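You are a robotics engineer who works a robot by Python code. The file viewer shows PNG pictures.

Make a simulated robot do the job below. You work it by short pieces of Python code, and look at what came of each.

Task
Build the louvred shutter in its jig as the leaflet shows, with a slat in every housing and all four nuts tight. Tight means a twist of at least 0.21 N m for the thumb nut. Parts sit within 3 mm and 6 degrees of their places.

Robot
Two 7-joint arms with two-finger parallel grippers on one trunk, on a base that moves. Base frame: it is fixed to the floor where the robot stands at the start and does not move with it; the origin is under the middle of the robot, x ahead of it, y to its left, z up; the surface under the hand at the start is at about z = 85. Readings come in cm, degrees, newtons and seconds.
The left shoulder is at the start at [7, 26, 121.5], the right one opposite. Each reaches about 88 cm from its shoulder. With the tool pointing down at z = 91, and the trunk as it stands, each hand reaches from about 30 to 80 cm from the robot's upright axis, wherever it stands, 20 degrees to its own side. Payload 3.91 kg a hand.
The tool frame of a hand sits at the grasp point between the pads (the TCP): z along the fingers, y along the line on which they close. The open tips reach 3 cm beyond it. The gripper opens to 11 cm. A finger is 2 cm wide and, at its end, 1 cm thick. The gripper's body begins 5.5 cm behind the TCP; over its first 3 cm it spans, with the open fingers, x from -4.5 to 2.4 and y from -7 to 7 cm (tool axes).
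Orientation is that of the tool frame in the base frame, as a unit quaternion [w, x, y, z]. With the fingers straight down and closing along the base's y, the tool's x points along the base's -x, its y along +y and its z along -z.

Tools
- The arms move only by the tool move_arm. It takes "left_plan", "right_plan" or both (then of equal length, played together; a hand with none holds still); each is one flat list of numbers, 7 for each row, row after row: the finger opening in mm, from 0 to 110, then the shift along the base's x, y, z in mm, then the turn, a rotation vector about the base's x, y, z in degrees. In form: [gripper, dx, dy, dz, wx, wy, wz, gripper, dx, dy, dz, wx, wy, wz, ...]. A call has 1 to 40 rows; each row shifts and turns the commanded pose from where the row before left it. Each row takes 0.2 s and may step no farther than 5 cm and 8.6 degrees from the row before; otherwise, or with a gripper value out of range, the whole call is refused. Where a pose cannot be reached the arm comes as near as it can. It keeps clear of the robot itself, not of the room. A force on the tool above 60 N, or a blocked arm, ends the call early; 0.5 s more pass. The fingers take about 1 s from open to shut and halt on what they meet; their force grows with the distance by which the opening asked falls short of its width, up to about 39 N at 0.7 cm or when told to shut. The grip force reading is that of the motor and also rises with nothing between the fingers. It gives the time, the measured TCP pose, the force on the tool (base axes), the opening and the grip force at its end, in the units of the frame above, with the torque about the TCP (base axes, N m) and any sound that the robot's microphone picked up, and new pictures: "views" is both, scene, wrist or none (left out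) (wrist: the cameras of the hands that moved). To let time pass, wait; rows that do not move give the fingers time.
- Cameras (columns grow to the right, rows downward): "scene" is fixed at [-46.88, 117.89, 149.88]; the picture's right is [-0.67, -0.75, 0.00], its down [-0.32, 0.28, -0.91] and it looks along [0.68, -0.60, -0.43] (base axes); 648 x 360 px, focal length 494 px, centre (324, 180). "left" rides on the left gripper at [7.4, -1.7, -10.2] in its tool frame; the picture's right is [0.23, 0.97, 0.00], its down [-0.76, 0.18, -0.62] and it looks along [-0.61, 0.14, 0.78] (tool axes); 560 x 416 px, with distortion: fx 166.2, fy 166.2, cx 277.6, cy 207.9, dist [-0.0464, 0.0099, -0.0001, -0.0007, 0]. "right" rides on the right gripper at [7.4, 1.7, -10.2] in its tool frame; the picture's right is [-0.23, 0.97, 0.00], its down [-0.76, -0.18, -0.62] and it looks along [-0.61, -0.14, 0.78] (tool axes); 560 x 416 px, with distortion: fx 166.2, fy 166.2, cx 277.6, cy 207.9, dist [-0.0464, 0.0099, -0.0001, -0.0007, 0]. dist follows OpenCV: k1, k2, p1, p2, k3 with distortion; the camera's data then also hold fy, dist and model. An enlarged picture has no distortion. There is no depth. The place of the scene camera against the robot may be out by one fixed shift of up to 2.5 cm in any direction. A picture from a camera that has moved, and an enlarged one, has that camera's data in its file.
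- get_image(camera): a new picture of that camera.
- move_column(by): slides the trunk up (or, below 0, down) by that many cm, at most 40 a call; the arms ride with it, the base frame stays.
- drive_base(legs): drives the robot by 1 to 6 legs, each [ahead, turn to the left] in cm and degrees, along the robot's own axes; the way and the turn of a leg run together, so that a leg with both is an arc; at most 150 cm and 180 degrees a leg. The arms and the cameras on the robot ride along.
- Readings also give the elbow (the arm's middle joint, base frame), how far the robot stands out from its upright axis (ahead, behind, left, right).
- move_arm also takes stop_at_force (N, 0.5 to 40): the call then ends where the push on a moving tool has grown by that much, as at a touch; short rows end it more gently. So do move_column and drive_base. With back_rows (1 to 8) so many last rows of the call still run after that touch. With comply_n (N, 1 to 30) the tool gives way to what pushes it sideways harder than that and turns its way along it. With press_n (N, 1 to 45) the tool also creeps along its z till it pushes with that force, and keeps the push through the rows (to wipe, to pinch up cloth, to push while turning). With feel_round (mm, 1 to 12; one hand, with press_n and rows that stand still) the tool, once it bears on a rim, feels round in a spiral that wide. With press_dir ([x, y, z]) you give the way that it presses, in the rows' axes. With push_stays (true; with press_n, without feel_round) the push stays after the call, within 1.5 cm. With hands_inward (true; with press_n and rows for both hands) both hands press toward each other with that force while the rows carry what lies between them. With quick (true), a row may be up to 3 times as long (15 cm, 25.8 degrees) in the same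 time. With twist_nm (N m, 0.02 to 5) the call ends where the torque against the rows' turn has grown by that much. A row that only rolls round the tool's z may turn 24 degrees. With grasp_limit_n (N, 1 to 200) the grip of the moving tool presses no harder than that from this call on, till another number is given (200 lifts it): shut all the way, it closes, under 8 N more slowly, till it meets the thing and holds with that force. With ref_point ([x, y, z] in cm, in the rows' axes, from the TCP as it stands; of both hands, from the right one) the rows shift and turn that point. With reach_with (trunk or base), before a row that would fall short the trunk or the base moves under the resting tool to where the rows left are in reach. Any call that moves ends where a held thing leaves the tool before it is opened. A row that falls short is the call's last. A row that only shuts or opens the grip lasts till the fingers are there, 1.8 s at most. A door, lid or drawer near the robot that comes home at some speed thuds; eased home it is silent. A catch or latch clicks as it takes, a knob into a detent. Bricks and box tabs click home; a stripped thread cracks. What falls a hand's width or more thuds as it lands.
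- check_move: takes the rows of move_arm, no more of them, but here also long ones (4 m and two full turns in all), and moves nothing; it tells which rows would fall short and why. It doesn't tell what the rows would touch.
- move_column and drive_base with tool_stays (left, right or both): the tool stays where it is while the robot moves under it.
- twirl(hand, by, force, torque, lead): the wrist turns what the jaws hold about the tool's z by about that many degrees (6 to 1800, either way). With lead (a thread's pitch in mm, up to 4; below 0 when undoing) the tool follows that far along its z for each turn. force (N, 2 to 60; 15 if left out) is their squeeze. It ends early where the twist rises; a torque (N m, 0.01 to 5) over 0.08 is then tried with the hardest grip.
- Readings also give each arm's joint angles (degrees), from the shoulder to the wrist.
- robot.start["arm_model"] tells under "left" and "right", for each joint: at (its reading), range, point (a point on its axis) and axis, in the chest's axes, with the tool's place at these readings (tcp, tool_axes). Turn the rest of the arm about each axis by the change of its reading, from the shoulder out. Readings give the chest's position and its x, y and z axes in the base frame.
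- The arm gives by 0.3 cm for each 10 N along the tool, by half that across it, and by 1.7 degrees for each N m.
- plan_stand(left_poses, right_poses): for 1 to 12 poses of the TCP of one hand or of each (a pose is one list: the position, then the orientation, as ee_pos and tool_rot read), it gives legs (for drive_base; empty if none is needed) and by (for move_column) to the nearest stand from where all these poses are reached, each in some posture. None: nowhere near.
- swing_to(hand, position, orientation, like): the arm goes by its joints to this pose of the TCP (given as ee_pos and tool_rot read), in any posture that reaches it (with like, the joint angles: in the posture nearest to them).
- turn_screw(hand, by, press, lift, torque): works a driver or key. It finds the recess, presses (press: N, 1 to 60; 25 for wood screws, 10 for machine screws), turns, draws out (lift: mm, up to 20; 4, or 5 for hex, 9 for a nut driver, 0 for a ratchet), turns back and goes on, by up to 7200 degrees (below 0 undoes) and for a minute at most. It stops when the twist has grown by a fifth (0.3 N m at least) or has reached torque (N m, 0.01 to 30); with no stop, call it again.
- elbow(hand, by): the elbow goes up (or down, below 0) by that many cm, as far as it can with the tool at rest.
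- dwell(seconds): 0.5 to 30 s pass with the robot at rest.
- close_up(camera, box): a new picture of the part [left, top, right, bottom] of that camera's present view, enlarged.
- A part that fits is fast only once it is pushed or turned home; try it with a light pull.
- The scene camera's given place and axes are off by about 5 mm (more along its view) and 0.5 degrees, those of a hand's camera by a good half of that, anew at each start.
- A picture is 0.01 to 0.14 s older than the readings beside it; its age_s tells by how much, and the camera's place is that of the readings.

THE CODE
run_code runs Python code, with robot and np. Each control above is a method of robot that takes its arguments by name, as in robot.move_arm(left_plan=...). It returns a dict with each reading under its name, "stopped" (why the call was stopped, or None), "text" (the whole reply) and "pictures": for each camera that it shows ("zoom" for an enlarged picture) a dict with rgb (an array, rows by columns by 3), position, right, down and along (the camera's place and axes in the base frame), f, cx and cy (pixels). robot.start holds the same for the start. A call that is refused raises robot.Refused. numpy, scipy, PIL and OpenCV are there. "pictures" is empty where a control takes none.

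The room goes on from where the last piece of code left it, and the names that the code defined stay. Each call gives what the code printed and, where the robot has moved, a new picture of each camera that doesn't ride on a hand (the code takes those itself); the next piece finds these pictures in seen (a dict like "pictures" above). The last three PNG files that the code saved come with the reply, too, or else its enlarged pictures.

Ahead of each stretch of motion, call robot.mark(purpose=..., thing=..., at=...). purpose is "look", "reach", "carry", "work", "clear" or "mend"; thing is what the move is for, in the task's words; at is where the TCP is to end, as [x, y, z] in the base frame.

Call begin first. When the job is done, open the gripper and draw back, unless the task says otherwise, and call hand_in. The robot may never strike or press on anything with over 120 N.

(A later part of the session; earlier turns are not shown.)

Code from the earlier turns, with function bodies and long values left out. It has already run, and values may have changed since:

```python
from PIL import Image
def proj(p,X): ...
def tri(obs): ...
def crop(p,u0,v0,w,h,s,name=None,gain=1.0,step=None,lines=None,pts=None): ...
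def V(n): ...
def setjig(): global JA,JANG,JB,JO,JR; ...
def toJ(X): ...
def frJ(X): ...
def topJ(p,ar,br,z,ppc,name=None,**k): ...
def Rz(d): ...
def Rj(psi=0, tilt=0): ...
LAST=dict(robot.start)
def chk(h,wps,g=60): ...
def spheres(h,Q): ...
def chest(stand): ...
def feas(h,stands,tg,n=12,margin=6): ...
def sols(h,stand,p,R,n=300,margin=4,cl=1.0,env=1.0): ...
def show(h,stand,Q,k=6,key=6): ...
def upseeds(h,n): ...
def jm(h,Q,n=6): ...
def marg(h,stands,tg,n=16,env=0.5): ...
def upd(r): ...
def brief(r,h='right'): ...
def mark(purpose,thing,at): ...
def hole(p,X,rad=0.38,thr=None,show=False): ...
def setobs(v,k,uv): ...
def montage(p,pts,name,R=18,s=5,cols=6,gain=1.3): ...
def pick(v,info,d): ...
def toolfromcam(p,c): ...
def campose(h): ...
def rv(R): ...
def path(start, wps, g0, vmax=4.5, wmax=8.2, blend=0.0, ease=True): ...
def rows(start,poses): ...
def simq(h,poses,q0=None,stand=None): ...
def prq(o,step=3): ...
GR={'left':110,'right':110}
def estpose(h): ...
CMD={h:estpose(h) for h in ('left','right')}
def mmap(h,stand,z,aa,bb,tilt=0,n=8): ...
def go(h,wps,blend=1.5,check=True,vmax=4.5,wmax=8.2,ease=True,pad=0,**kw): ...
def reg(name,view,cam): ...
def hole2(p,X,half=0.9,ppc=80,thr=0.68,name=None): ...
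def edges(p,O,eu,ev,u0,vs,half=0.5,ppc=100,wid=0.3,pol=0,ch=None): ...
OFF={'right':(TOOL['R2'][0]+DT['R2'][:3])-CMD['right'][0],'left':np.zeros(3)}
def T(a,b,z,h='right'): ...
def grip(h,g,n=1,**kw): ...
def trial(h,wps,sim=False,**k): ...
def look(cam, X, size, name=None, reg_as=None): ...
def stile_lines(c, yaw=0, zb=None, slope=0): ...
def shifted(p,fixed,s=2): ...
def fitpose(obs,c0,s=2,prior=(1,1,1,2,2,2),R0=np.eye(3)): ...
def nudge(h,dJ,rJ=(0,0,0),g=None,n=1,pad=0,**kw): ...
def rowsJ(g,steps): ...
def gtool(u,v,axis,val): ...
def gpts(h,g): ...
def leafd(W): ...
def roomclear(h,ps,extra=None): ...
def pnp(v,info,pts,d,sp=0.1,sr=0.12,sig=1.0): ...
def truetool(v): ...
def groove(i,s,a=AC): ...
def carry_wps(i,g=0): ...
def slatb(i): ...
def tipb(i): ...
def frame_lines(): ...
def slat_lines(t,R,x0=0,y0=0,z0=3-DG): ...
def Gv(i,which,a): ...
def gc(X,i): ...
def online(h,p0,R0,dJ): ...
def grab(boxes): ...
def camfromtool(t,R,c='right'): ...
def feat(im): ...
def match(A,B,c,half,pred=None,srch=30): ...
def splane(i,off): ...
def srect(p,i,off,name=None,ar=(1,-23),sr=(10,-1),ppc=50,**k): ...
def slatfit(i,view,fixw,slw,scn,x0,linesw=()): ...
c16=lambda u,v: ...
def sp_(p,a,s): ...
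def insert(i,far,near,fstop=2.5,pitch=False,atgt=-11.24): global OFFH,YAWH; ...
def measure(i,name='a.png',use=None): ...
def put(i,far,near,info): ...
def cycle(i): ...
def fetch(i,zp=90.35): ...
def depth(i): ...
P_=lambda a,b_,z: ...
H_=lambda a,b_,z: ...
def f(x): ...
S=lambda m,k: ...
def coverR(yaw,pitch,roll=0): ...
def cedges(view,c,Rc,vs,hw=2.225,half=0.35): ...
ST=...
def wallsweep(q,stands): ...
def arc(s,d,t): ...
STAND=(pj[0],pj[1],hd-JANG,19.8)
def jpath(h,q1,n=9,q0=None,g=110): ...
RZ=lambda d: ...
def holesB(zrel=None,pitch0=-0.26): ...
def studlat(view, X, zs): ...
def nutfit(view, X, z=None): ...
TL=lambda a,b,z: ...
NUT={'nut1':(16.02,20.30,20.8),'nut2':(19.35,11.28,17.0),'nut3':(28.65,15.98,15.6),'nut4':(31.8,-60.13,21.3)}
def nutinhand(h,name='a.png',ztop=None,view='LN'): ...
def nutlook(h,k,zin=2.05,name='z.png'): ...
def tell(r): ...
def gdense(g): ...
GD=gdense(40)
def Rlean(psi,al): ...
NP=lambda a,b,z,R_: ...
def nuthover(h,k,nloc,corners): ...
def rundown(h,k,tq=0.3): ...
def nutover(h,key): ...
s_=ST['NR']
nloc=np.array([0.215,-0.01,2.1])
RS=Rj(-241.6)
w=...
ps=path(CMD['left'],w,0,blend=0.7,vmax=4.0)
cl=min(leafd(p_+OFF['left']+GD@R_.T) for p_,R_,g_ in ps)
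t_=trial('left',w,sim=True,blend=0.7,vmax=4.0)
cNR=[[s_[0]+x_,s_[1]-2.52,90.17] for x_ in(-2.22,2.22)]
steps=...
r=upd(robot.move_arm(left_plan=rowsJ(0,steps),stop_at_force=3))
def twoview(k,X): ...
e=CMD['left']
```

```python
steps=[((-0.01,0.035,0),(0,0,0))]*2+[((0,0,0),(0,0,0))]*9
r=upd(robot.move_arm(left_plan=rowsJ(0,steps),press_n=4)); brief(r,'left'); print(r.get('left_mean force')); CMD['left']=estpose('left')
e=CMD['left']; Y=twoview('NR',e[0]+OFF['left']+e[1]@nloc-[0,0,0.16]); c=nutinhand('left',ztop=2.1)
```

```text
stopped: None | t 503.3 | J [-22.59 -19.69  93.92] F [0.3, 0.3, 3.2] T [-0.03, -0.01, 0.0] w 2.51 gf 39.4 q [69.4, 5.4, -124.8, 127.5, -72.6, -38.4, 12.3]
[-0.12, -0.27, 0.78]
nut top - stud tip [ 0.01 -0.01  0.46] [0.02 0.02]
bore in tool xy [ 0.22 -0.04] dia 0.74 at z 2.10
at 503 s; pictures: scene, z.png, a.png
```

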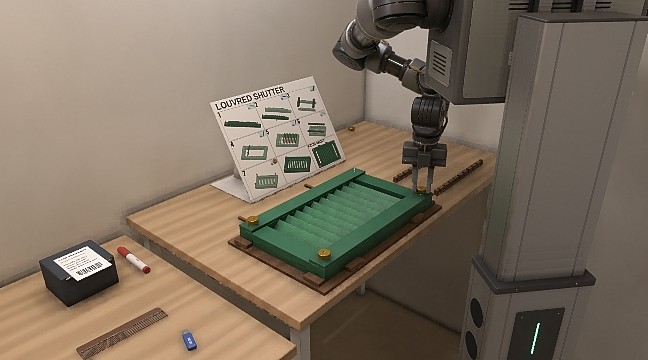

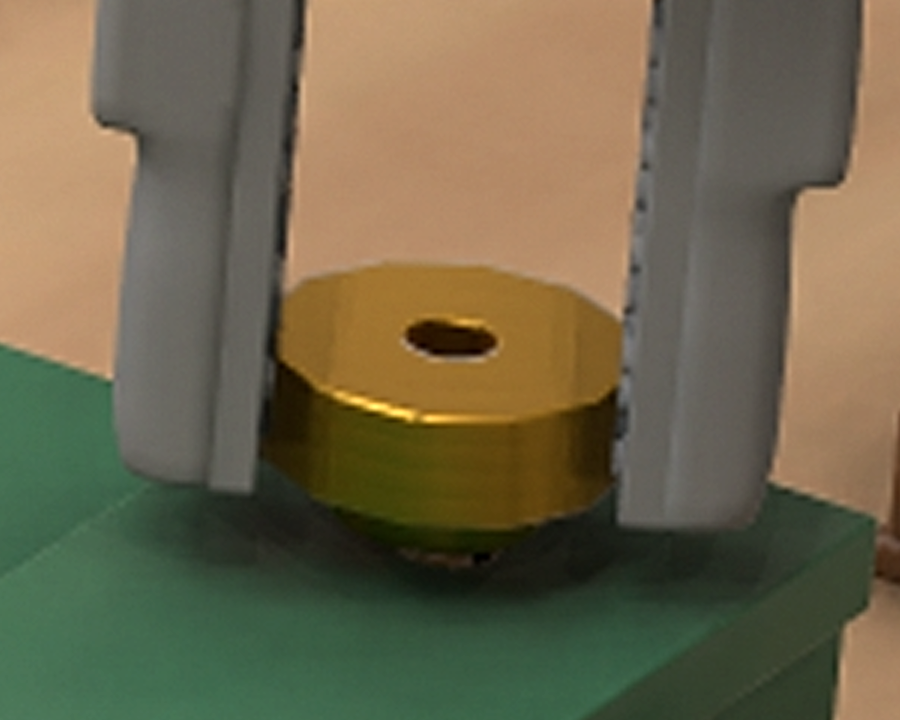

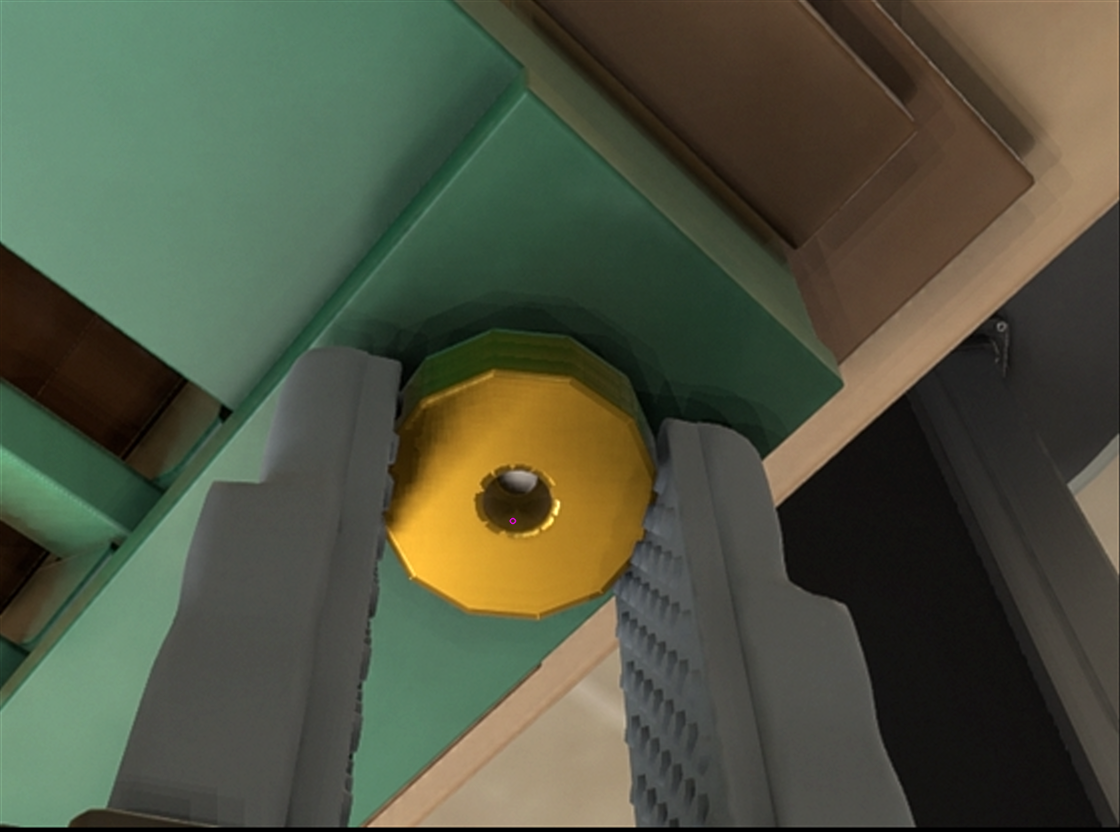

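```python
mark('work','thumb nut',frJ([s_[0],s_[1],93.6]))
xJ=CMD['left'][1][:,0]@JR
r=upd(robot.move_arm(left_plan=[35,0,0,0,0,0,0]+rowsJ(35,[(0.15*xJ+[0,0,0.05],(0,0,0))]))); brief(r,'left'); GR['left']=35
c=nutinhand('left',ztop=2.1)
if np.abs(c).max()<0.13:
    r,tot=rundown('left','NR'); nutlook('left','NR')
```

```text
stopped: None | t 505.4 | J [-22.55 -19.75  93.72] F [0.0, -1.1, -0.1] T [0.01, -0.04, 0.01] w 3.49 gf 0.1 q [69.1, 5.5, -124.8, 126.9, -72.3, -38.5, 11.7]
bore in tool xy [ 0.   -0.06] dia 0.74 at z 2.10
stopped: None | t 564.4 | J [-22.66 -19.7   93.51] F [-0.3, -0.3, 0.1] T [0.0, -0.01, 0.0] w 4.03 gf 0.0 q [63.0, 8.4, -117.2, 126.6, -82.7, -40.5, -147.8]
['clock: 564.4', 'fingers rolled: 1060.0', 'strokes: 7'] {'stopped': None, 'clock': 564.4, 'fingers rolled': 1060.0, 'strokes': 7}
 total 1060.0 hand-stud [-0.07  0.05  2.25]
bore in tool xy [ 0.42 -0.34] dia 0.60 at z 2.05
hand-stud [-0.07  0.05  2.25] lean [ 0.73 -0.67]
bore (at hand z) [0.01 0.04 0.2 ] | if on the axis: top z 91.68, sideways -0.03
at 564 s; pictures: scene, a.png, z.png
```

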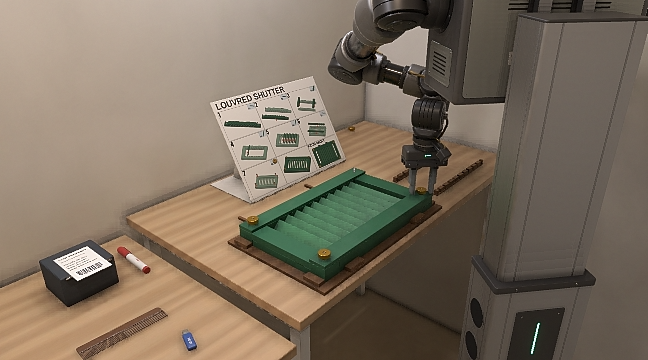

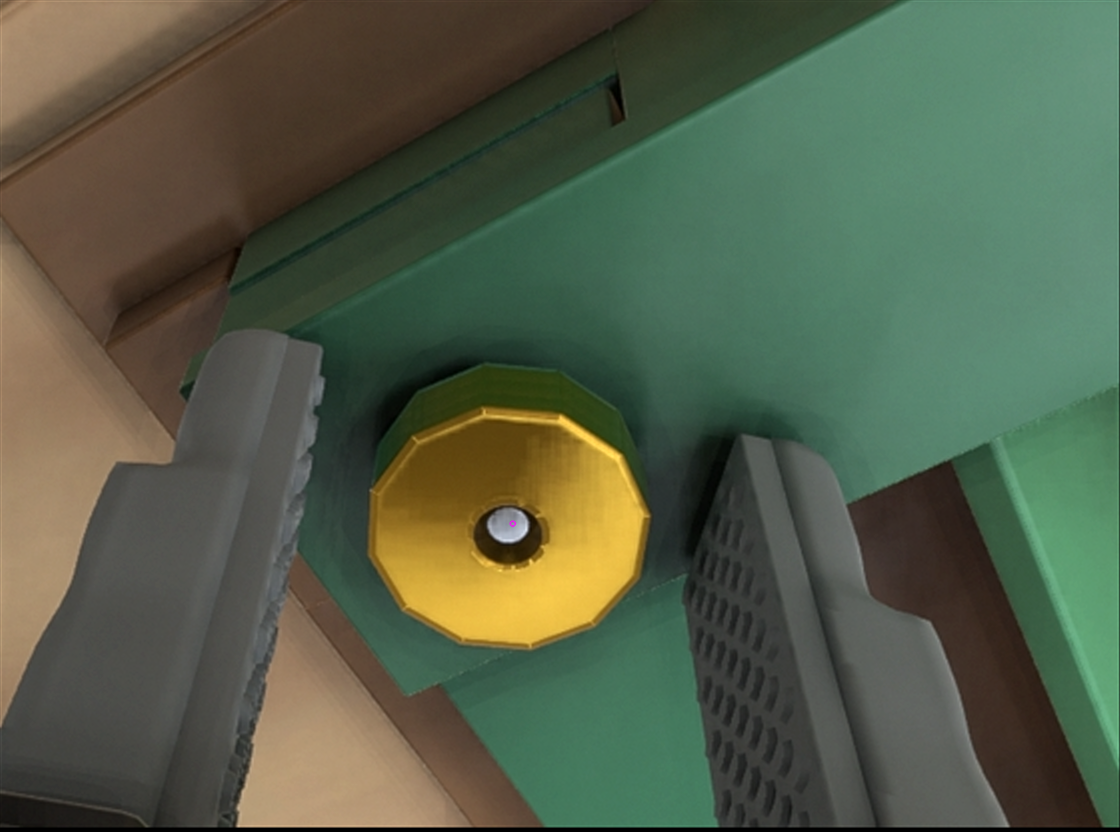

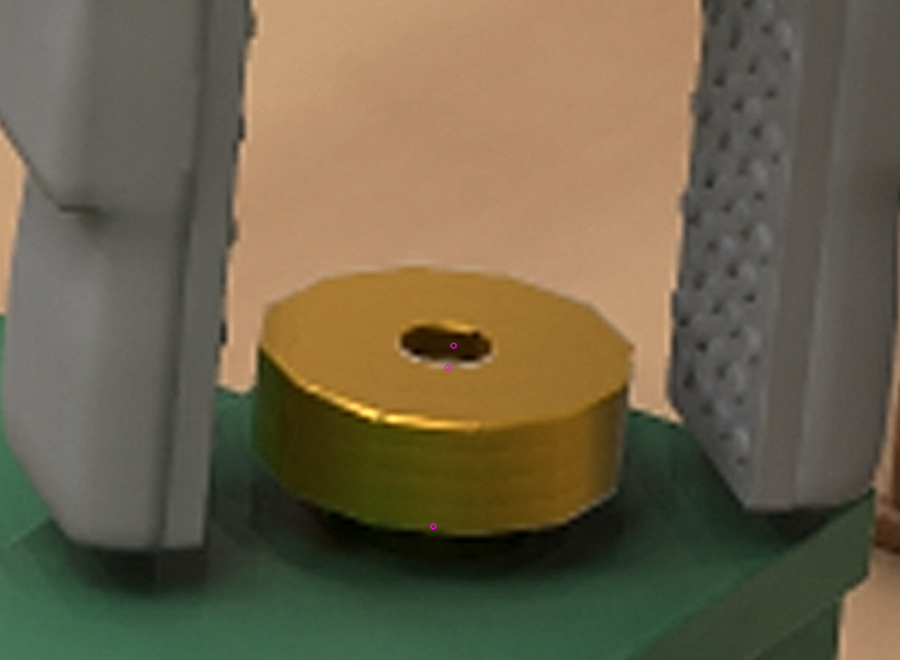

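```python
r=upd(robot.twirl(hand='left',by=840,lead=1,torque=0.3)); brief(r,'left'); tell(r); CMD['left']=estpose('left'); GR['left']=r['left_gripper_width']*10
nutlook('left','NR'); c=nutinhand('left',ztop=2.0)
```

```text
stopped: the twist at the wrist rose to the torque asked for | t 617.4 | J [-22.51 -19.96  93.2 ] F [-0.1, 0.6, 0.0] T [0.01, 0.02, 0.02] w 4.06 gf 0.2 q [60.9, 10.3, -113.7, 125.6, -84.5, -39.9, -8.9]
['clock: 617.4', 'fingers rolled: 395.0', 'strokes: 6', 'stopped: the twist at the wrist rose to the torque asked for'] {'stopped': 'the twist at the wrist rose to the torque asked for', 'clock': 617.4, 'fingers rolled': 395.0, 'strokes': 6}
hand-stud [ 0.06 -0.19  1.97] lean [ 0.   -0.24]
bore (at hand z) [ 0.18 -0.3  -0.08] | if on the axis: top z 91.57, sideways -0.02
bore in tool xy [-0.13  0.01] dia 0.78 at z 2.00
at 617 s; pictures: scene, z.png, a.png
```

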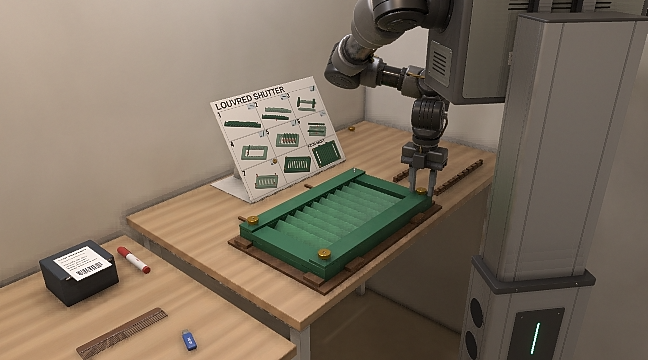

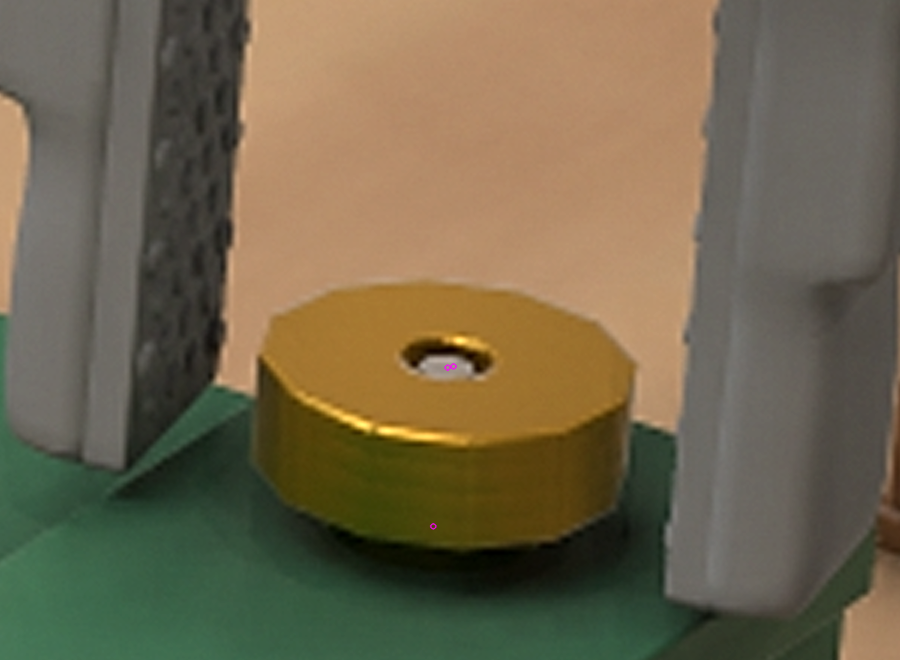

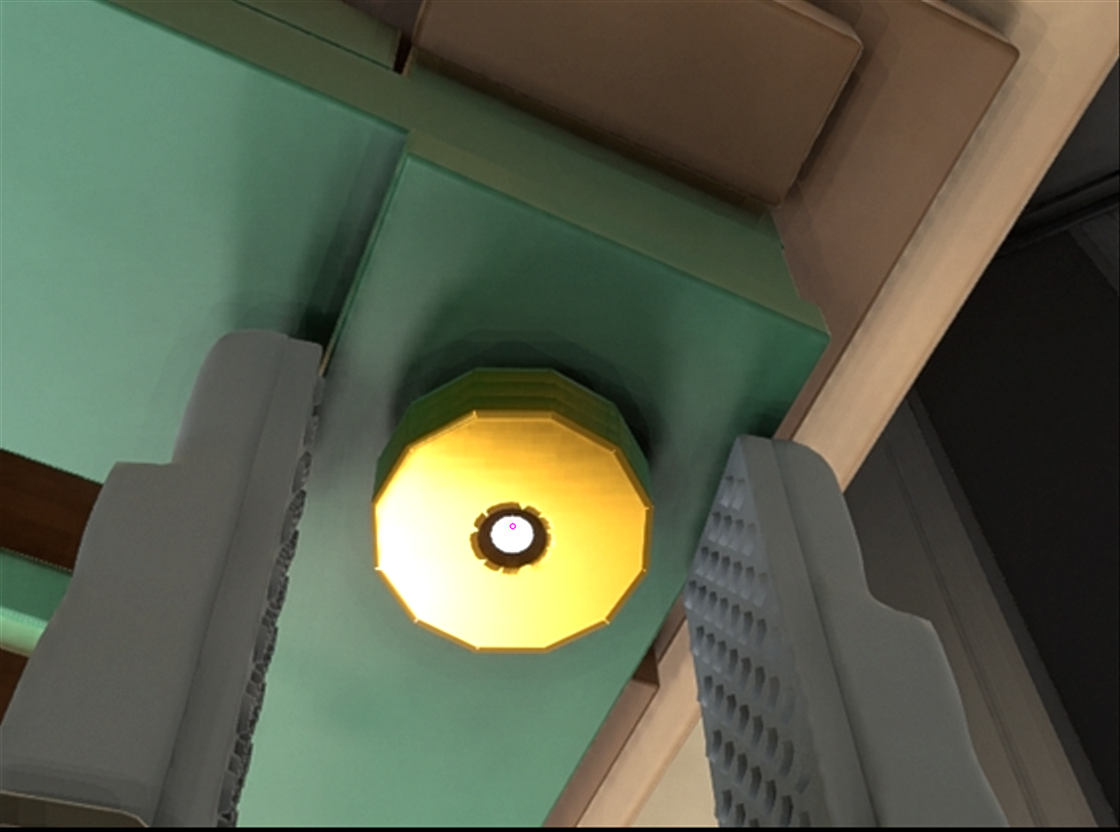

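```python
tgR=[(31.8,-60.13,88.5,-8.7,0),(31.8,-60.13,88.5,21.3,0),(0,-20,96.3,45,0),(0,-20,93.5,45,0)]
qR=np.array(LAST['right_joint angles'],float)
def legsweep(legs):
    s=STAND; o=[s]
    for d,t in legs:
        o+=[arc(s,d*k,t*k) for k in(.25,.5,.75,1)]; s=o[-1]
    return o
opts=[[[12,70]],[[14,66]],[[13,74]],[[7,14],[7,52]],[[8,15],[5,55]],[[9,18],[5,46]],[[8,10],[4,60]]]
M=marg('right',[legsweep(l_)[-1] for l_ in opts],tgR,n=16)
for l_,m_ in zip(opts,M):
    sw=legsweep(l_); s=sw[-1]; c_,R_=chest(s); c0,R0_=chest(STAND); sh=c_+R_@np.array([7,-26,0])
    print(l_,np.round(s[:3],1),m_.round(0),'dist n4 %.1f'%np.linalg.norm(frJ([31.8,-60.1,107.5])-sh),'wall',wallsweep(qR,sw).min(),'R hand',toJ(c_+R_@R0_.T@(CMD['right'][0]-c0)).round(0))
GD2=GD*[1,-1,1]
for psi in(-8.7,21.3,-38.7): print(psi,roomclear('right',[(frJ([31.8,-60.13,88.5]),Rj(psi),40)]))
```

```text
[[12, 70]] [-37.4 -13.4  28.4] [27. 26. 13. 18.] dist n4 66.7 wall 10.7 R hand [  4.   9. 102.]
[[14, 66]] [-35.5 -14.   24.4] [34. 29. 14. 19.] dist n4 65.5 wall 10.7 R hand [  8.   5. 102.]
[[13, 74]] [-36.5 -13.   32.4] [36. 36.  9. 14.] dist n4 65.7 wall 10.7 R hand [  4.  12. 102.]
[[7, 14], [7, 52]] [-36.1 -16.2  24.4] [34. 32. 17. 22.] dist n4 65.2 wall 10.7 R hand [  7.   3. 102.]
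[[8, 15], [5, 55]] [-37.2 -16.5  28.4] [30. 35. 16. 20.] dist n4 65.3 wall 10.7 R hand [  4.   5. 102.]
[[9, 18], [5, 46]] [-36.2 -16.9  22.4] [33. 31. 18. 20.] dist n4 65.4 wall 10.7 R hand [  8.   0. 102.]
[[8, 10], [4, 60]] [-38.3 -16.9  28.4] [30. 31. 16. 22.] dist n4 66.1 wall 9.8 R hand [  3.   5. 102.]
-8.7 (20.18, 0.57)
21.3 (20.95, 0.31)
-38.7 (15.83, 0.16)
at 617 s; pictures: none, as the robot has not moved
```

```python
a_,b_,_=NUT['nut4']; RN=Rlean(-8.7,16); PN=frJ([a_,b_,86.03])-RN[:,2]*2.6; print(roomclear('right',[(PN,RN,40)]),37.3-(((PN+GD@RN.T)-JO)@JR)[:,0].max())
opts=[[[8,66]],[[9,62]],[[10,60]],[[10,66]],[[11,58]],[[12,54]]]
M=marg('right',[legsweep(l_)[-1] for l_ in opts],tgR[2:],n=16)
for l_,m_ in zip(opts,M):
    sw=legsweep(l_); s=sw[-1]; c_,R_=chest(s); c0,R0_=chest(STAND); sh=c_+R_@np.array([7,-26,0]); Q=sols('right',s,PN,RN,n=120); Q=Q[(Q[:,2]<0)&(np.abs(Q[:,5])<70)]
    print(l_,np.round(s[:3],1),m_.round(0),'dist n4 %.1f'%np.linalg.norm(PN-19*RN[:,2]-sh),'q4',np.sort(Q[:,3]).round(0)[[0,-1]] if len(Q) else None,'R hand',toJ(c_+R_@R0_.T@(CMD['right'][0]-c0)).round(0))
c0,R0_=chest(STAND); s=legsweep([[11,60]])[-1]; c_,R_=chest(s); print('L now, robot frame',(R0_.T@(CMD['left'][0]-c0)).round(0))
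for pl in[(34,20,100),(36,26,101),(30,30,100),(40,22,103)]:
    X=c0+R0_@np.array([pl[0],pl[1],pl[2]-c0[2]]); w=[(CMD['left'][0]+[0,0,2.6],CMD['left'][1],41,2.0),(X,Rz(25)@CMD['left'][1],41)]
    o=simq('left',path(CMD['left'],w,41,blend=0.5)); C,r_=spheres('left',o[-1][0][None])
    print(pl,toJ(X).round(0),'after',toJ(c_+R_@R0_.T@(X-c0)).round(0),'elbow',toJ(c_+R_@C[0,3]).round(0),o[-1][0].round(0),trial('left',w,blend=0.5))
```

```text
(19.4, 3.09) 2.9578952368432354
[[8, 66]] [-41.1 -13.2  24.4] [20. 24.] dist n4 65.7 q4 [29. 46.] R hand [  2.   6. 102.]
[[9, 62]] [-40.2 -13.6  20.4] [22. 24.] dist n4 65.5 q4 [31. 47.] R hand [  4.   2. 102.]
[[10, 60]] [-39.2 -14.   18.4] [23. 24.] dist n4 65.1 q4 [34. 49.] R hand [  6.   0. 102.]
[[10, 66]] [-39.2 -13.5  24.4] [18. 19.] dist n4 64.2 q4 [41. 54.] R hand [  4.   5. 102.]
[[11, 58]] [-38.3 -14.4  16.4] [22. 24.] dist n4 64.7 q4 [37. 51.] R hand [  7.  -2. 102.]
[[12, 54]] [-37.4 -15.   12.4] [22. 22.] dist n4 64.7 q4 [37. 50.] R hand [  9.  -5. 102.]
L now, robot frame [ 25.  11. -48.]
(34, 20, 100) [-10. -20. 100.] after [-12.  16. 100.] elbow [-13.  38. 132.] [  77.   29. -110.  129.  -76.  -26.   -4.] 6 rows: every row is in reach
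(36, 26, 101) [ -4. -17. 101.] after [-12.  22. 101.] elbow [-19.  43. 134.] [  79.   41. -109.  128.  -74.  -23.  -18.] 7 rows: every row is in reach
(30, 30, 100) [ -6. -10. 100.] after [-19.  24. 100.] elbow [-24.  46. 133.] [  75.   49. -113.  137.  -72.  -31.  -18.] 7 rows: every row is in reach
(40, 22, 103) [ -4. -22. 103.] after [ -7.  19. 103.] elbow [-15.  41. 136.] [  82.   34. -106.  122.  -76.  -17.  -16.] 7 rows: every row is in reach
at 617 s; pictures: scene
```

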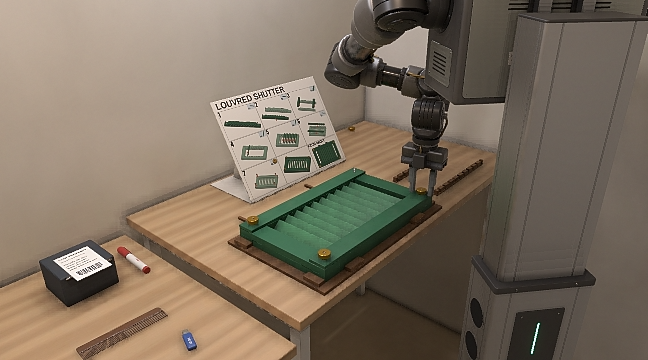

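```python
X=c0+R0_@np.array([34,24,101-c0[2]]); w=[(CMD['left'][0]+[0,0,2.6],CMD['left'][1],41,2.0),(X,Rz(25)@CMD['left'][1],41)]
mark('clear','thumb nut',X)
r=go('left',w,blend=0.5)
if r and r['stopped'] is None:
    mark('reach','thumb nut',PN)
    r=upd(robot.drive_base(legs=[[11,58]])); print(r['stopped'],r['robot x, y, heading'],r['stands out'],r['trunk travel left (down, up)'])
    x_,y_,hd=r['robot x, y, heading']; pj=toJ([x_,y_,0]); STAND=(pj[0],pj[1],hd-JANG,r['chest position'][2]-122.2); print(np.round(STAND,1))
    STAND=(pj[0],pj[1],hd-JANG,19.8)
    for h_ in('left','right'):
        CMD[h_]=estpose(h_); print(h_,toJ(CMD[h_][0]).round(2),(rv(CMD[h_][1]@Rj(0).T)@JR).round(1),LAST[h_+'_joint angles'])
    p=robot.get_image(camera='right')['pictures']['right']; reg('Rw',p,'right'); A=crop(V('Rw'),0,0,560,416,1.2,gain=1.3,pts=[frJ(ST[k]) for k in ST])
    p=robot.get_image(camera='left')['pictures']['left']; reg('Lw',p,'left'); B=crop(V('Lw'),0,0,560,416,1.2,gain=1.3,pts=[frJ(ST[k]) for k in ST]); Image.fromarray(np.hstack([B,A])).save('a.png')
```

```text
stopped: None | t 619.0 | J [ -7.23 -16.57 101.14] F [-0.6, 0.2, 0.0] T [0.0, -0.02, 0.01] w 4.06 gf 0.1 q [84.0, 35.2, -119.1, 132.5, -67.7, -25.3, -9.8]
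left joints allow a turn about the tool's z of: [160.0, -180.0]
None [9.16, 21.46, 24.4] [53.0, 28.4, 53.2, 32.3] [-92.3, 1.7]
[-38.6 -14.8  16.7  19.1]
left [-12.96  18.   101.32] [   0.3   -0.3 -176.8] [84.0, 35.0, -119.1, 132.6, -67.9, -25.4, -9.6]
right [  6.63  -1.62 102.04] [-0.1 -0.1 82.1] [85.1, -1.6, -110.3, 87.4, -69.6, -4.2, 113.7]
at 622 s; pictures: scene, a.png
```

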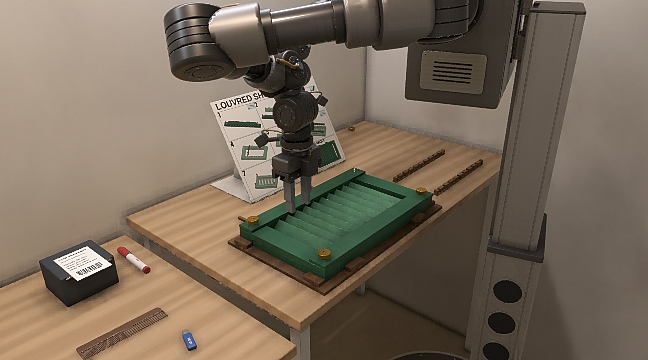

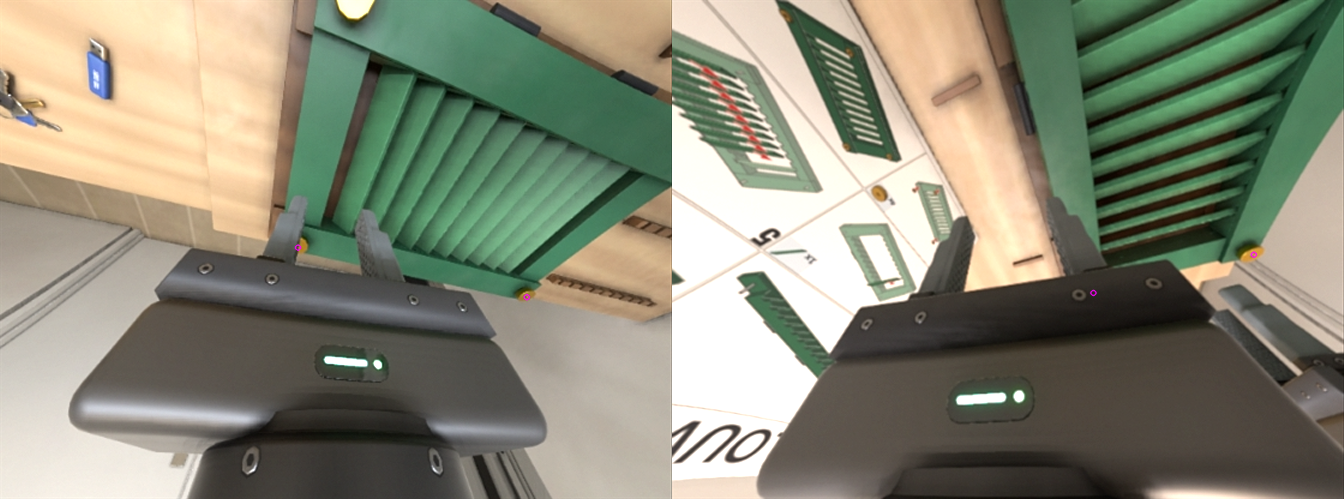

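```python
GR['right']=56
w=[(frJ([10,-36,99.5]),Rlean(40,4),46),(PN-RN[:,2]*6.5+JR@[-1.5,1.5,0.3],RN,40),(PN-RN[:,2]*4.3,RN,40,1.8),(PN-RN[:,2]*2.0,RN,40,1.1)]
ps=path(CMD['right'],w,56,blend=1.0); cl=min(leafd(p_+GD@R_.T) for p_,R_,g_ in ps); rc=roomclear('right',ps); o=simq('right',ps); envmin=min(x[3] for x in o)
t_=trial('right',w+[(PN,RN,40,0.7)],sim=True,blend=1.0); print(t_,cl,rc,envmin)
print(chk('right',[(x[0],x[1]) for x in w]+[(PN,RN),(PN-RN[:,2]*4,RN),(frJ([10,-40,96]),Rlean(-8.7,16)),(frJ([-1,-20,96.5]),Rlean(-8.7,16)),(frJ([-1,-20,94]),Rlean(-8.7,16)),(frJ([0,-20,94]),Rj(-8.7))],g=40)['text'])
```

```text
0 [  85.    2. -110.   91.  -70.   -6.  116.] err 0.00 self 6.3 env 19.6 [ 11. -25. 137.]
3 [  84.   22. -111.  109.  -68.  -15.  129.] err 0.00 self 9.8 env 17.8 [ 13. -38. 136.]
6 [  82.   43. -113.  117.  -64.  -20.  130.] err 0.00 self 13.2 env 17.0 [ 10. -52. 136.]
9 [  80.   60. -114.  111.  -56.  -20.  124.] err 0.00 self 15.4 env 7.3 [  5. -62. 136.]
12 [  77.   65. -112.   92.  -47.  -14.  123.] err 0.00 self 16.0 env 4.6 [  2. -64. 136.]
15 [  72.   61. -111.   68.  -39.   -4.  125.] err 0.00 self 15.6 env 6.1 [  3. -63. 134.]
18 [  68.   56. -112.   55.  -35.    2.  123.] err 0.00 self 14.9 env 7.8 [  5. -60. 131.]
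21 [  64.   52. -112.   48.  -33.    5.  123.] err 0.00 self 14.4 env 7.2 [  5. -58. 129.]
22 [  64.   51. -112.   47.  -32.    6.  123.] err 0.01 self 14.4 env 7.1 [  5. -58. 129.]
23 rows: every row is in reach 5.53055417669404 (6.12, 3.64) 4.56730324281861
right hand would fall short: row 8, 9, 10 (row 8: joint 5, 7 at its end (1 is at the shoulder); short by 20.7 cm and 0.0 degrees; another posture of the arm reaches the last pose; with reach_with the robot looks for a place from which the rows are in reach)
at 622 s; pictures: scene
```

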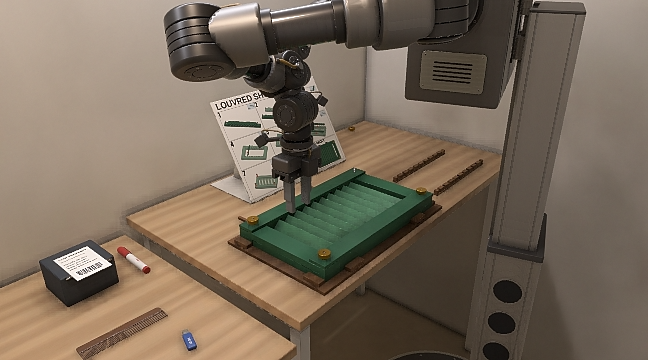

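```python
best=None
for m1,m2 in [((14,-38,100),(22,-53,96.8)),((15,-36,101),(24,-50,98)),((16,-40,102),(25,-52,98.5)),((14,-40,99),(24,-52,96))]:
    w=[(frJ(m1),Rlean(35,4),46),(frJ(m2),Rlean(0,12),40),(PN-RN[:,2]*5.0,RN,40,3.0),(PN-RN[:,2]*2.0,RN,40,1.1)]
    ps=path(CMD['right'],w,56,blend=1.0); cl=min(leafd(p_+GD@R_.T) for p_,R_,g_ in ps); o=simq('right',ps); eb=min(x[4][1] for x in o)
    print(m1,m2,'leaflet %.1f'%cl,roomclear('right',ps),'env %.1f'%min(x[3] for x in o),'elbow b %.1f'%eb,trial('right',w,blend=1.0))
RS=Rlean(100,16)
print(chk('right',[(x[0],x[1]) for x in w]+[(PN,RN),(PN-RN[:,2]*4,RN),(frJ([22,-51,96]),Rlean(5,16)),(frJ([11,-38,96.5]),Rlean(45,16)),(frJ([0,-21,96.5]),RS),(frJ([0,-20.6,94]),RS),(frJ([0,-20,94]),Rj(100))],g=40)['text'])
```

```text
(14, -38, 100) (22, -53, 96.8) leaflet 3.9 (4.15, 3.64) env 4.0 elbow b -64.8 20 rows: every row is in reach
(15, -36, 101) (24, -50, 98) leaflet 2.9 (3.46, 3.64) env 5.7 elbow b -63.1 21 rows: every row is in reach
(16, -40, 102) (25, -52, 98.5) leaflet 3.2 (3.72, 3.64) env 5.3 elbow b -63.5 21 rows: every row is in reach
(14, -40, 99) (24, -52, 96) leaflet 3.4 (3.91, 3.64) env 5.4 elbow b -63.4 21 rows: every row is in reach
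every row is in reach
at 622 s; pictures: scene
```

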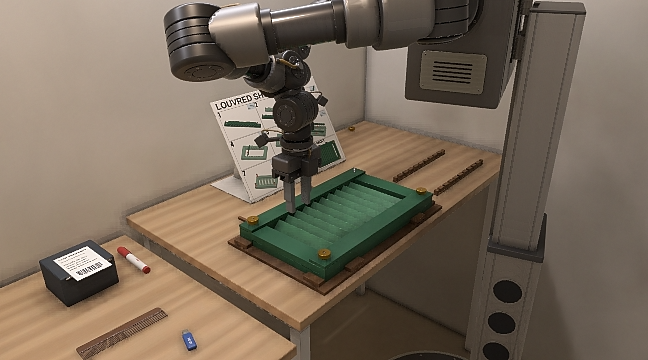

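```python
w=[(frJ([11.5,-35,99.5]),Rlean(40,4),46),(frJ([23.5,-51,96.3]),Rlean(2,12),40),(PN-RN[:,2]*5.0,RN,40,3.0),(PN-RN[:,2]*2.0,RN,40,1.1)]
ps=path(CMD['right'],w,56,blend=0.9); cl=min(leafd(p_+GD@R_.T) for p_,R_,g_ in ps); o=simq('right',ps); envmin=min(x[3] for x in o); print(cl,envmin)
if cl>3.5 and envmin>4.5:
    mark('reach','thumb nut',PN)
    r=go('right',w,blend=0.9); print('elbow',toJ(r['right_elbow']).round(1))
    nutover('right','nut4'); print('target hover',toJ(PN-RN[:,2]*2.0).round(2))
    p=robot.get_image(camera='right')['pictures']['right']; reg('Rw',p,'right'); crop(V('Rw'),0,0,560,416,2,'b.png',gain=1.2,lines=[(frJ([35.5,-50,85.15]),frJ([35.5,-70,85.15]))])
```

```text
3.9355180557829197 5.4287757083306545
stopped: None | t 626.5 | J [ 30.64 -59.92  90.44] F [0.2, -0.3, 1.4] T [-0.01, 0.0, -0.01] w 3.98 gf 0.1 q [65.2, 54.8, -109.2, 52.9, -35.6, 2.3, 121.6]
right joints allow a turn about the tool's z of: [330.0, -310.0]
elbow [  4.8 -59.6 130.4]
hand [ 30.54 -60.    90.44] cmd-est [0.01 0.06 0.01] turn [ 0.05  0.18 -0.22]
wrist (array([ 31.88, -60.16]), 1.35, 22.5, 11.7) [ 31.89 -60.17  86.5 ]
target hover [ 30.55 -59.94  90.45]
at 627 s; pictures: scene, a.png, z.png, b.png
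```

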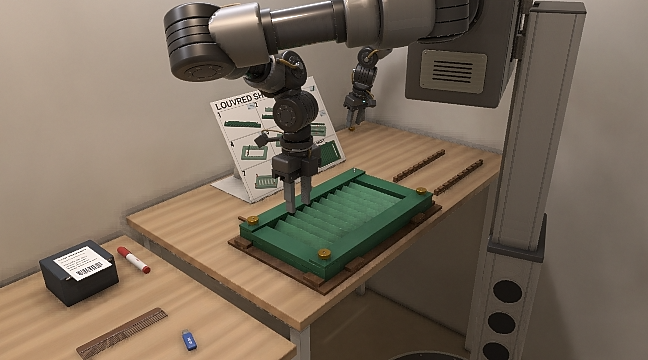

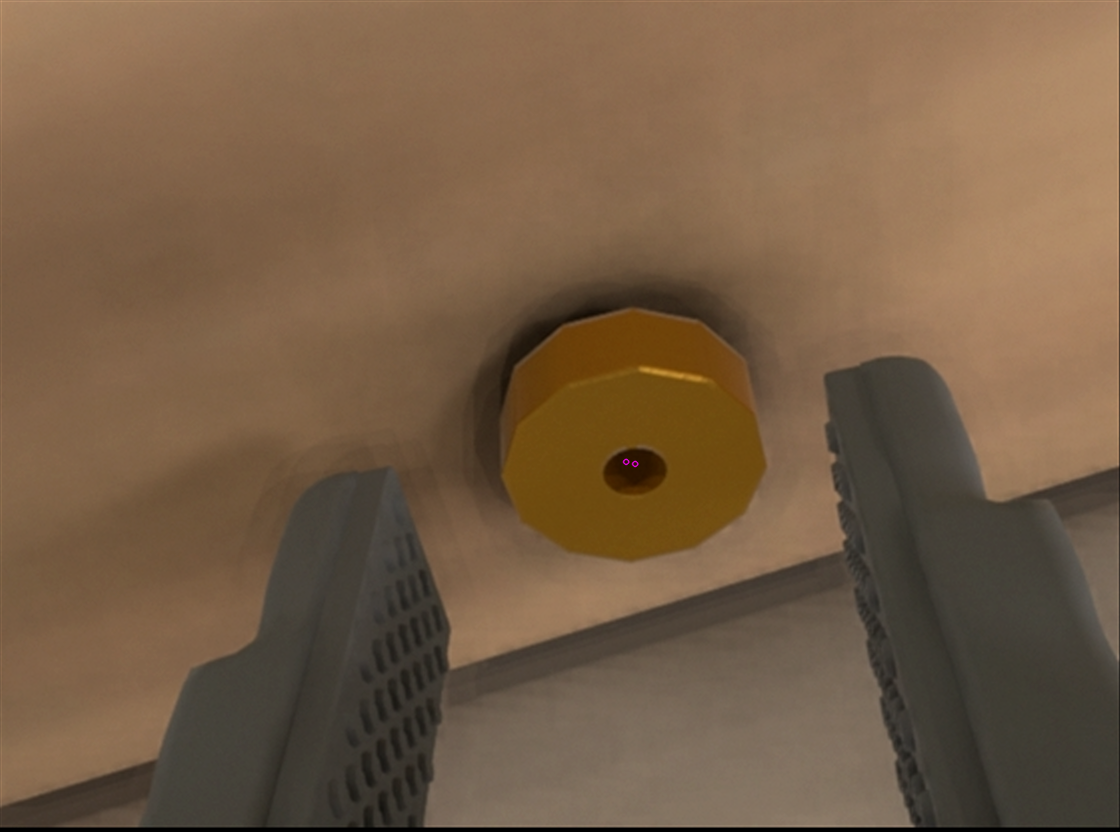

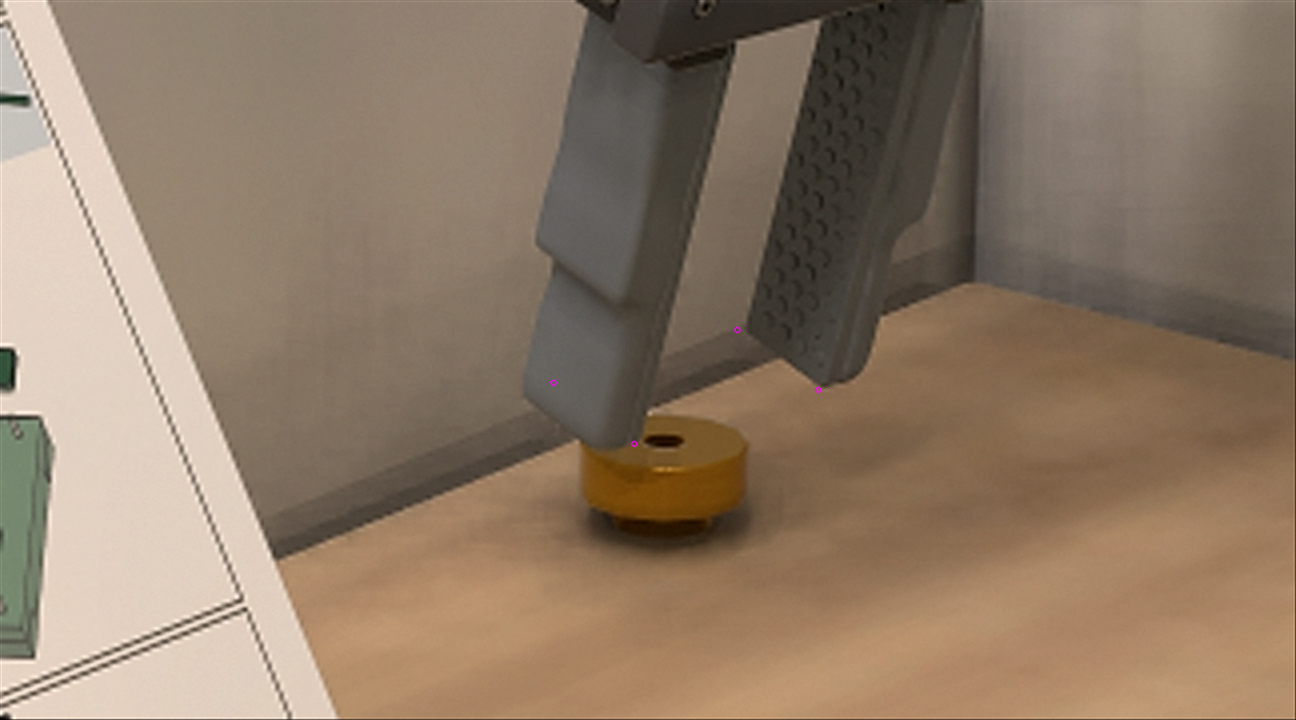

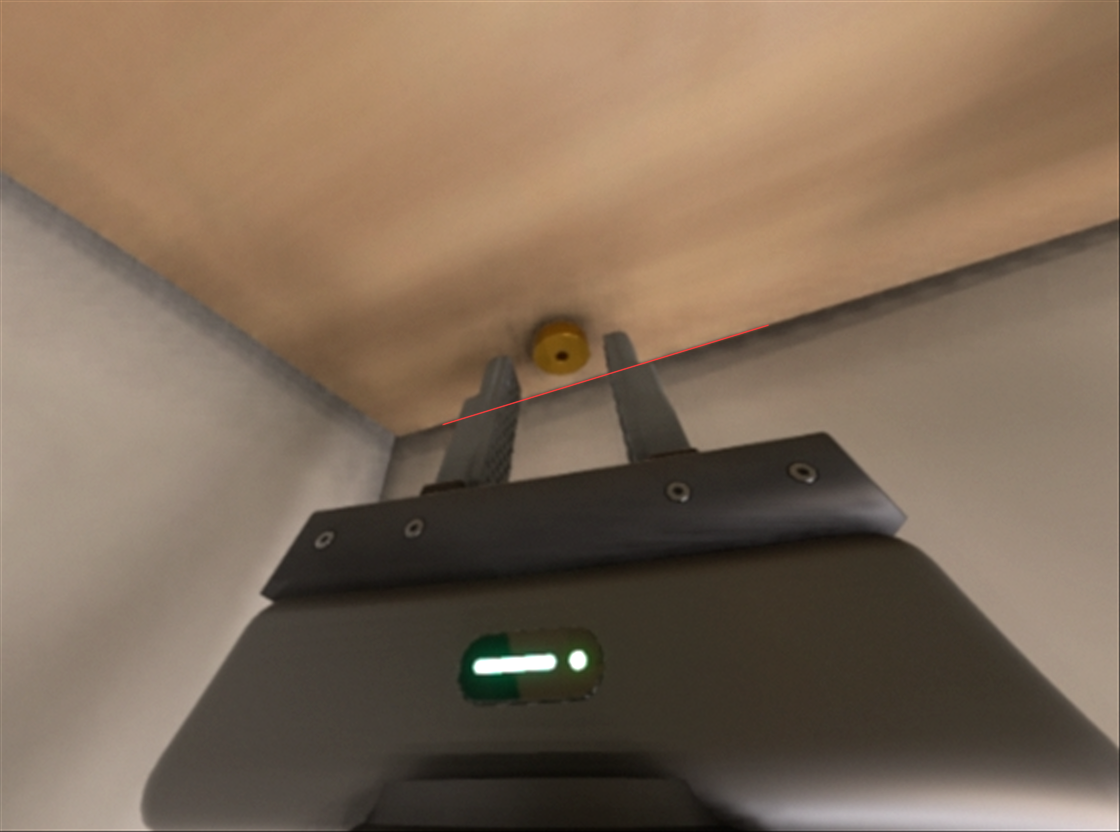

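```python
zJ=RN[:,2]@JR
steps=[(0.5*zJ+[0.07,-0.02,0],(0,0,1.0)),(0.7*zJ,(0,0,0)),(0.5*zJ,(0,0,0)),(0.3*zJ,(0,0,0))]
r=upd(robot.move_arm(right_plan=rowsJ(40,steps),stop_at_force=3)); brief(r,'right')
if r['stopped'] is None: r=grip('right',0)
e=estpose('right'); CMD['right']=e; print(((e[0]-PN)@JR).round(2),(rv(e[1]@RN.T)@JR).round(2))
p=robot.close_up(camera='right',box=[213,128,333,217])['pictures']['zoom']; reg('LN',p,'right'); t1,R1e=truetool('LN')
X=frJ([31.89,-60.17,86.5]); crop(V('LN'),0,0,560,416,2,'a.png',gain=1.3,pts=[X]); hw=hole2(V('LN'),X,half=0.9,thr=0.7); print(hw and toJ(hw[2]).round(2),nutfit(V('LN'),X))
nloc=R1e.T@(hw[2]-t1); print('nloc',nloc.round(2))
look('scene',frJ(ST['FR']),54,reg_as='SFR'); topJ(V('SFR'),(-1,1),(-21,-19),91.49,250,'z.png',gain=1.1,grid=0.5);
```

```text
stopped: None | t 627.9 | J [ 31.08 -60.12  88.41] F [0.2, -0.2, 0.0] T [-0.01, -0.02, -0.01] w 3.98 gf 0.1 q [62.4, 51.3, -109.3, 45.9, -33.5, 6.0, 119.5]
stopped: None | t 628.6 | J [ 31.21 -60.03  88.4 ] F [0.4, 0.3, -0.9] T [0.0, 0.02, -0.03] w 2.59 gf 39.2 q [62.5, 51.4, -109.3, 45.9, -33.6, 6.0, 119.5]
[ 0.03  0.02 -0.02] [0.05 0.26 1.13]
[ 31.76 -60.07  86.5 ] (array([ 31.69, -60.06]), 1.386, 21.7, 101.1)
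nloc [-0.07  0.01  2.11]
at 629 s; pictures: scene, a.png, z.png
```

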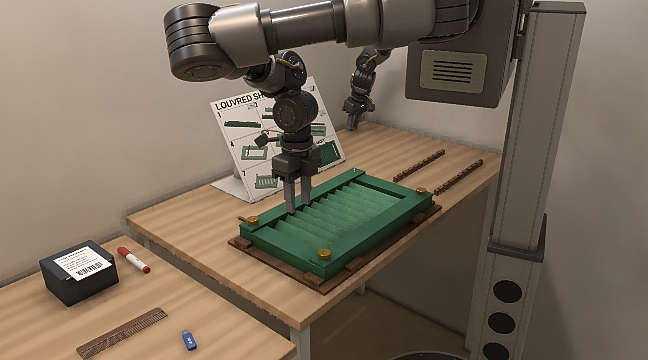

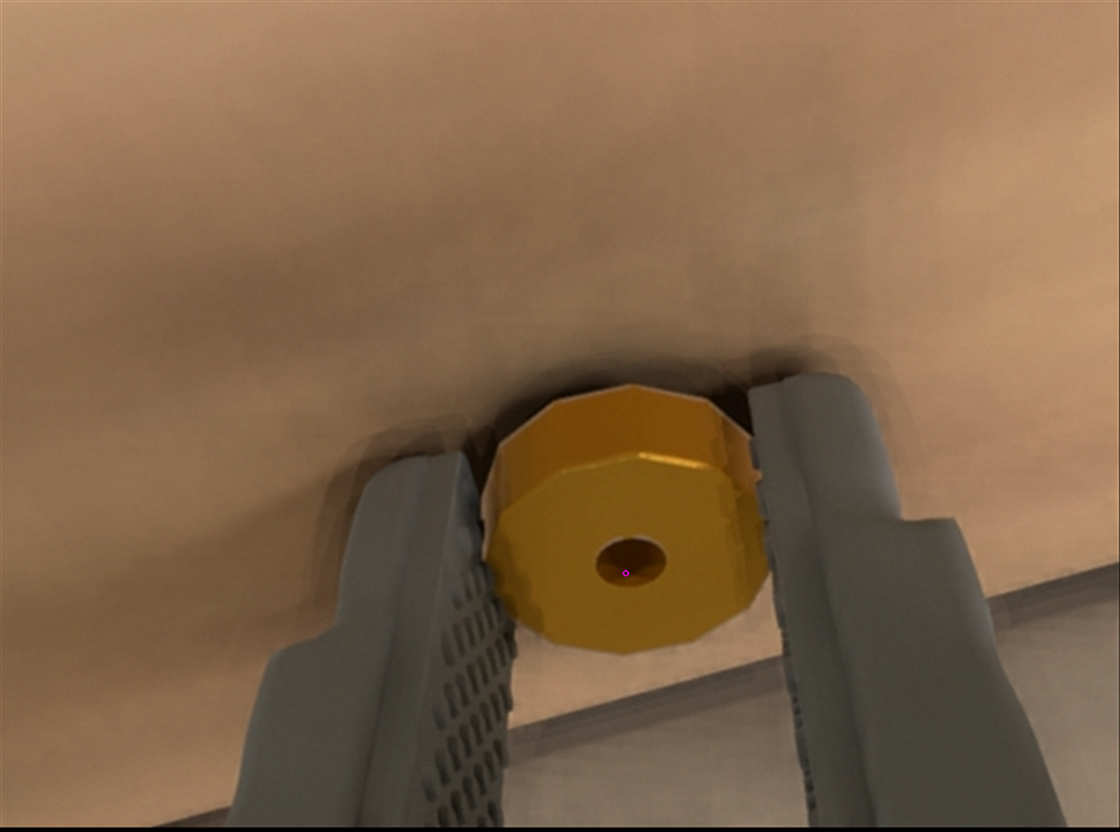

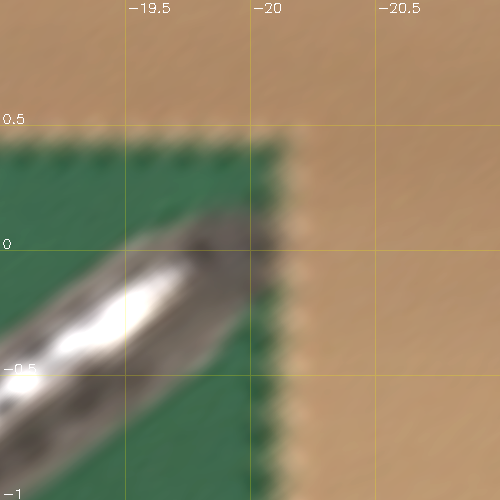

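```python
ST['FR']=np.array([-0.02,-19.94,91.49]); s_=ST['FR']; p0,R0=CMD['right']; RS=Rz(107.5)@R1e
NPr=lambda a,b,z,R_: frJ([a,b,z])-R_@nloc
w=[(p0-R0[:,2]*2.6,R0,0,1.6),(frJ([24,-52,95.5]),Rz(10)@R1e,0),(frJ([11,-37,96.6]),Rz(55)@R1e,0),(NPr(s_[0]+0.4,s_[1]-0.7,94.6,RS),RS,0),(NPr(s_[0],s_[1],94.3,RS),RS,0,1.2),(NPr(s_[0],s_[1],93.25,RS),RS,0,0.6)]
ps=path(CMD['right'],w,0,blend=0.7,vmax=4.2); cl=min(leafd(p_+GD@R_.T) for p_,R_,g_ in ps); o=simq('right',ps); envmin=min(x[3] for x in o); t_=trial('right',w,sim=True,blend=0.7,vmax=4.2); print(t_,cl,envmin)
cFR=[[s_[0]+x_,s_[1]-2.48,90.17] for x_ in(-2.22,2.22)]
if cl>3.5 and envmin>4.0 and 'short' not in t_:
    mark('carry','thumb nut',frJ([s_[0],s_[1]-0.6,94.0]))
    r=go('right',w,blend=0.7,vmax=4.2); print((rv(estpose('right')[1]@RS.T)@JR).round(2)); nuthover('right','FR',nloc,cFR)
```

```text
0 [  64.   53. -109.   49.  -35.    5.  120.] err 0.01 self 14.5 env 7.2 [  5. -58. 129.]
3 [  71.   63. -108.   78.  -40.  -10.  122.] err 0.01 self 15.8 env 5.3 [  2. -63. 134.]
6 [  73.   66. -110.  101.  -41.  -20.  115.] err 0.00 self 16.1 env 3.9 [  1. -65. 135.]
9 [  73.   63. -112.  115.  -41.  -26.  103.] err 0.00 self 15.7 env 5.4 [  3. -63. 134.]
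12 [  73.   54. -114.  121.  -43.  -29.   92.] err 0.00 self 14.8 env 9.8 [  6. -59. 133.]
15 [  73.   42. -114.  123.  -47.  -29.   83.] err 0.00 self 13.1 env 16.9 [  9. -52. 131.]
18 [  72.   36. -115.  121.  -48.  -29.   80.] err 0.01 self 12.1 env 17.8 [ 10. -48. 130.]
19 [  71.   36. -115.  121.  -48.  -29.   79.] err 0.00 self 12.1 env 17.5 [ 10. -48. 130.]
20 rows: every row is in reach 4.189269277030158 3.9418023708822574
at 629 s; pictures: scene
```

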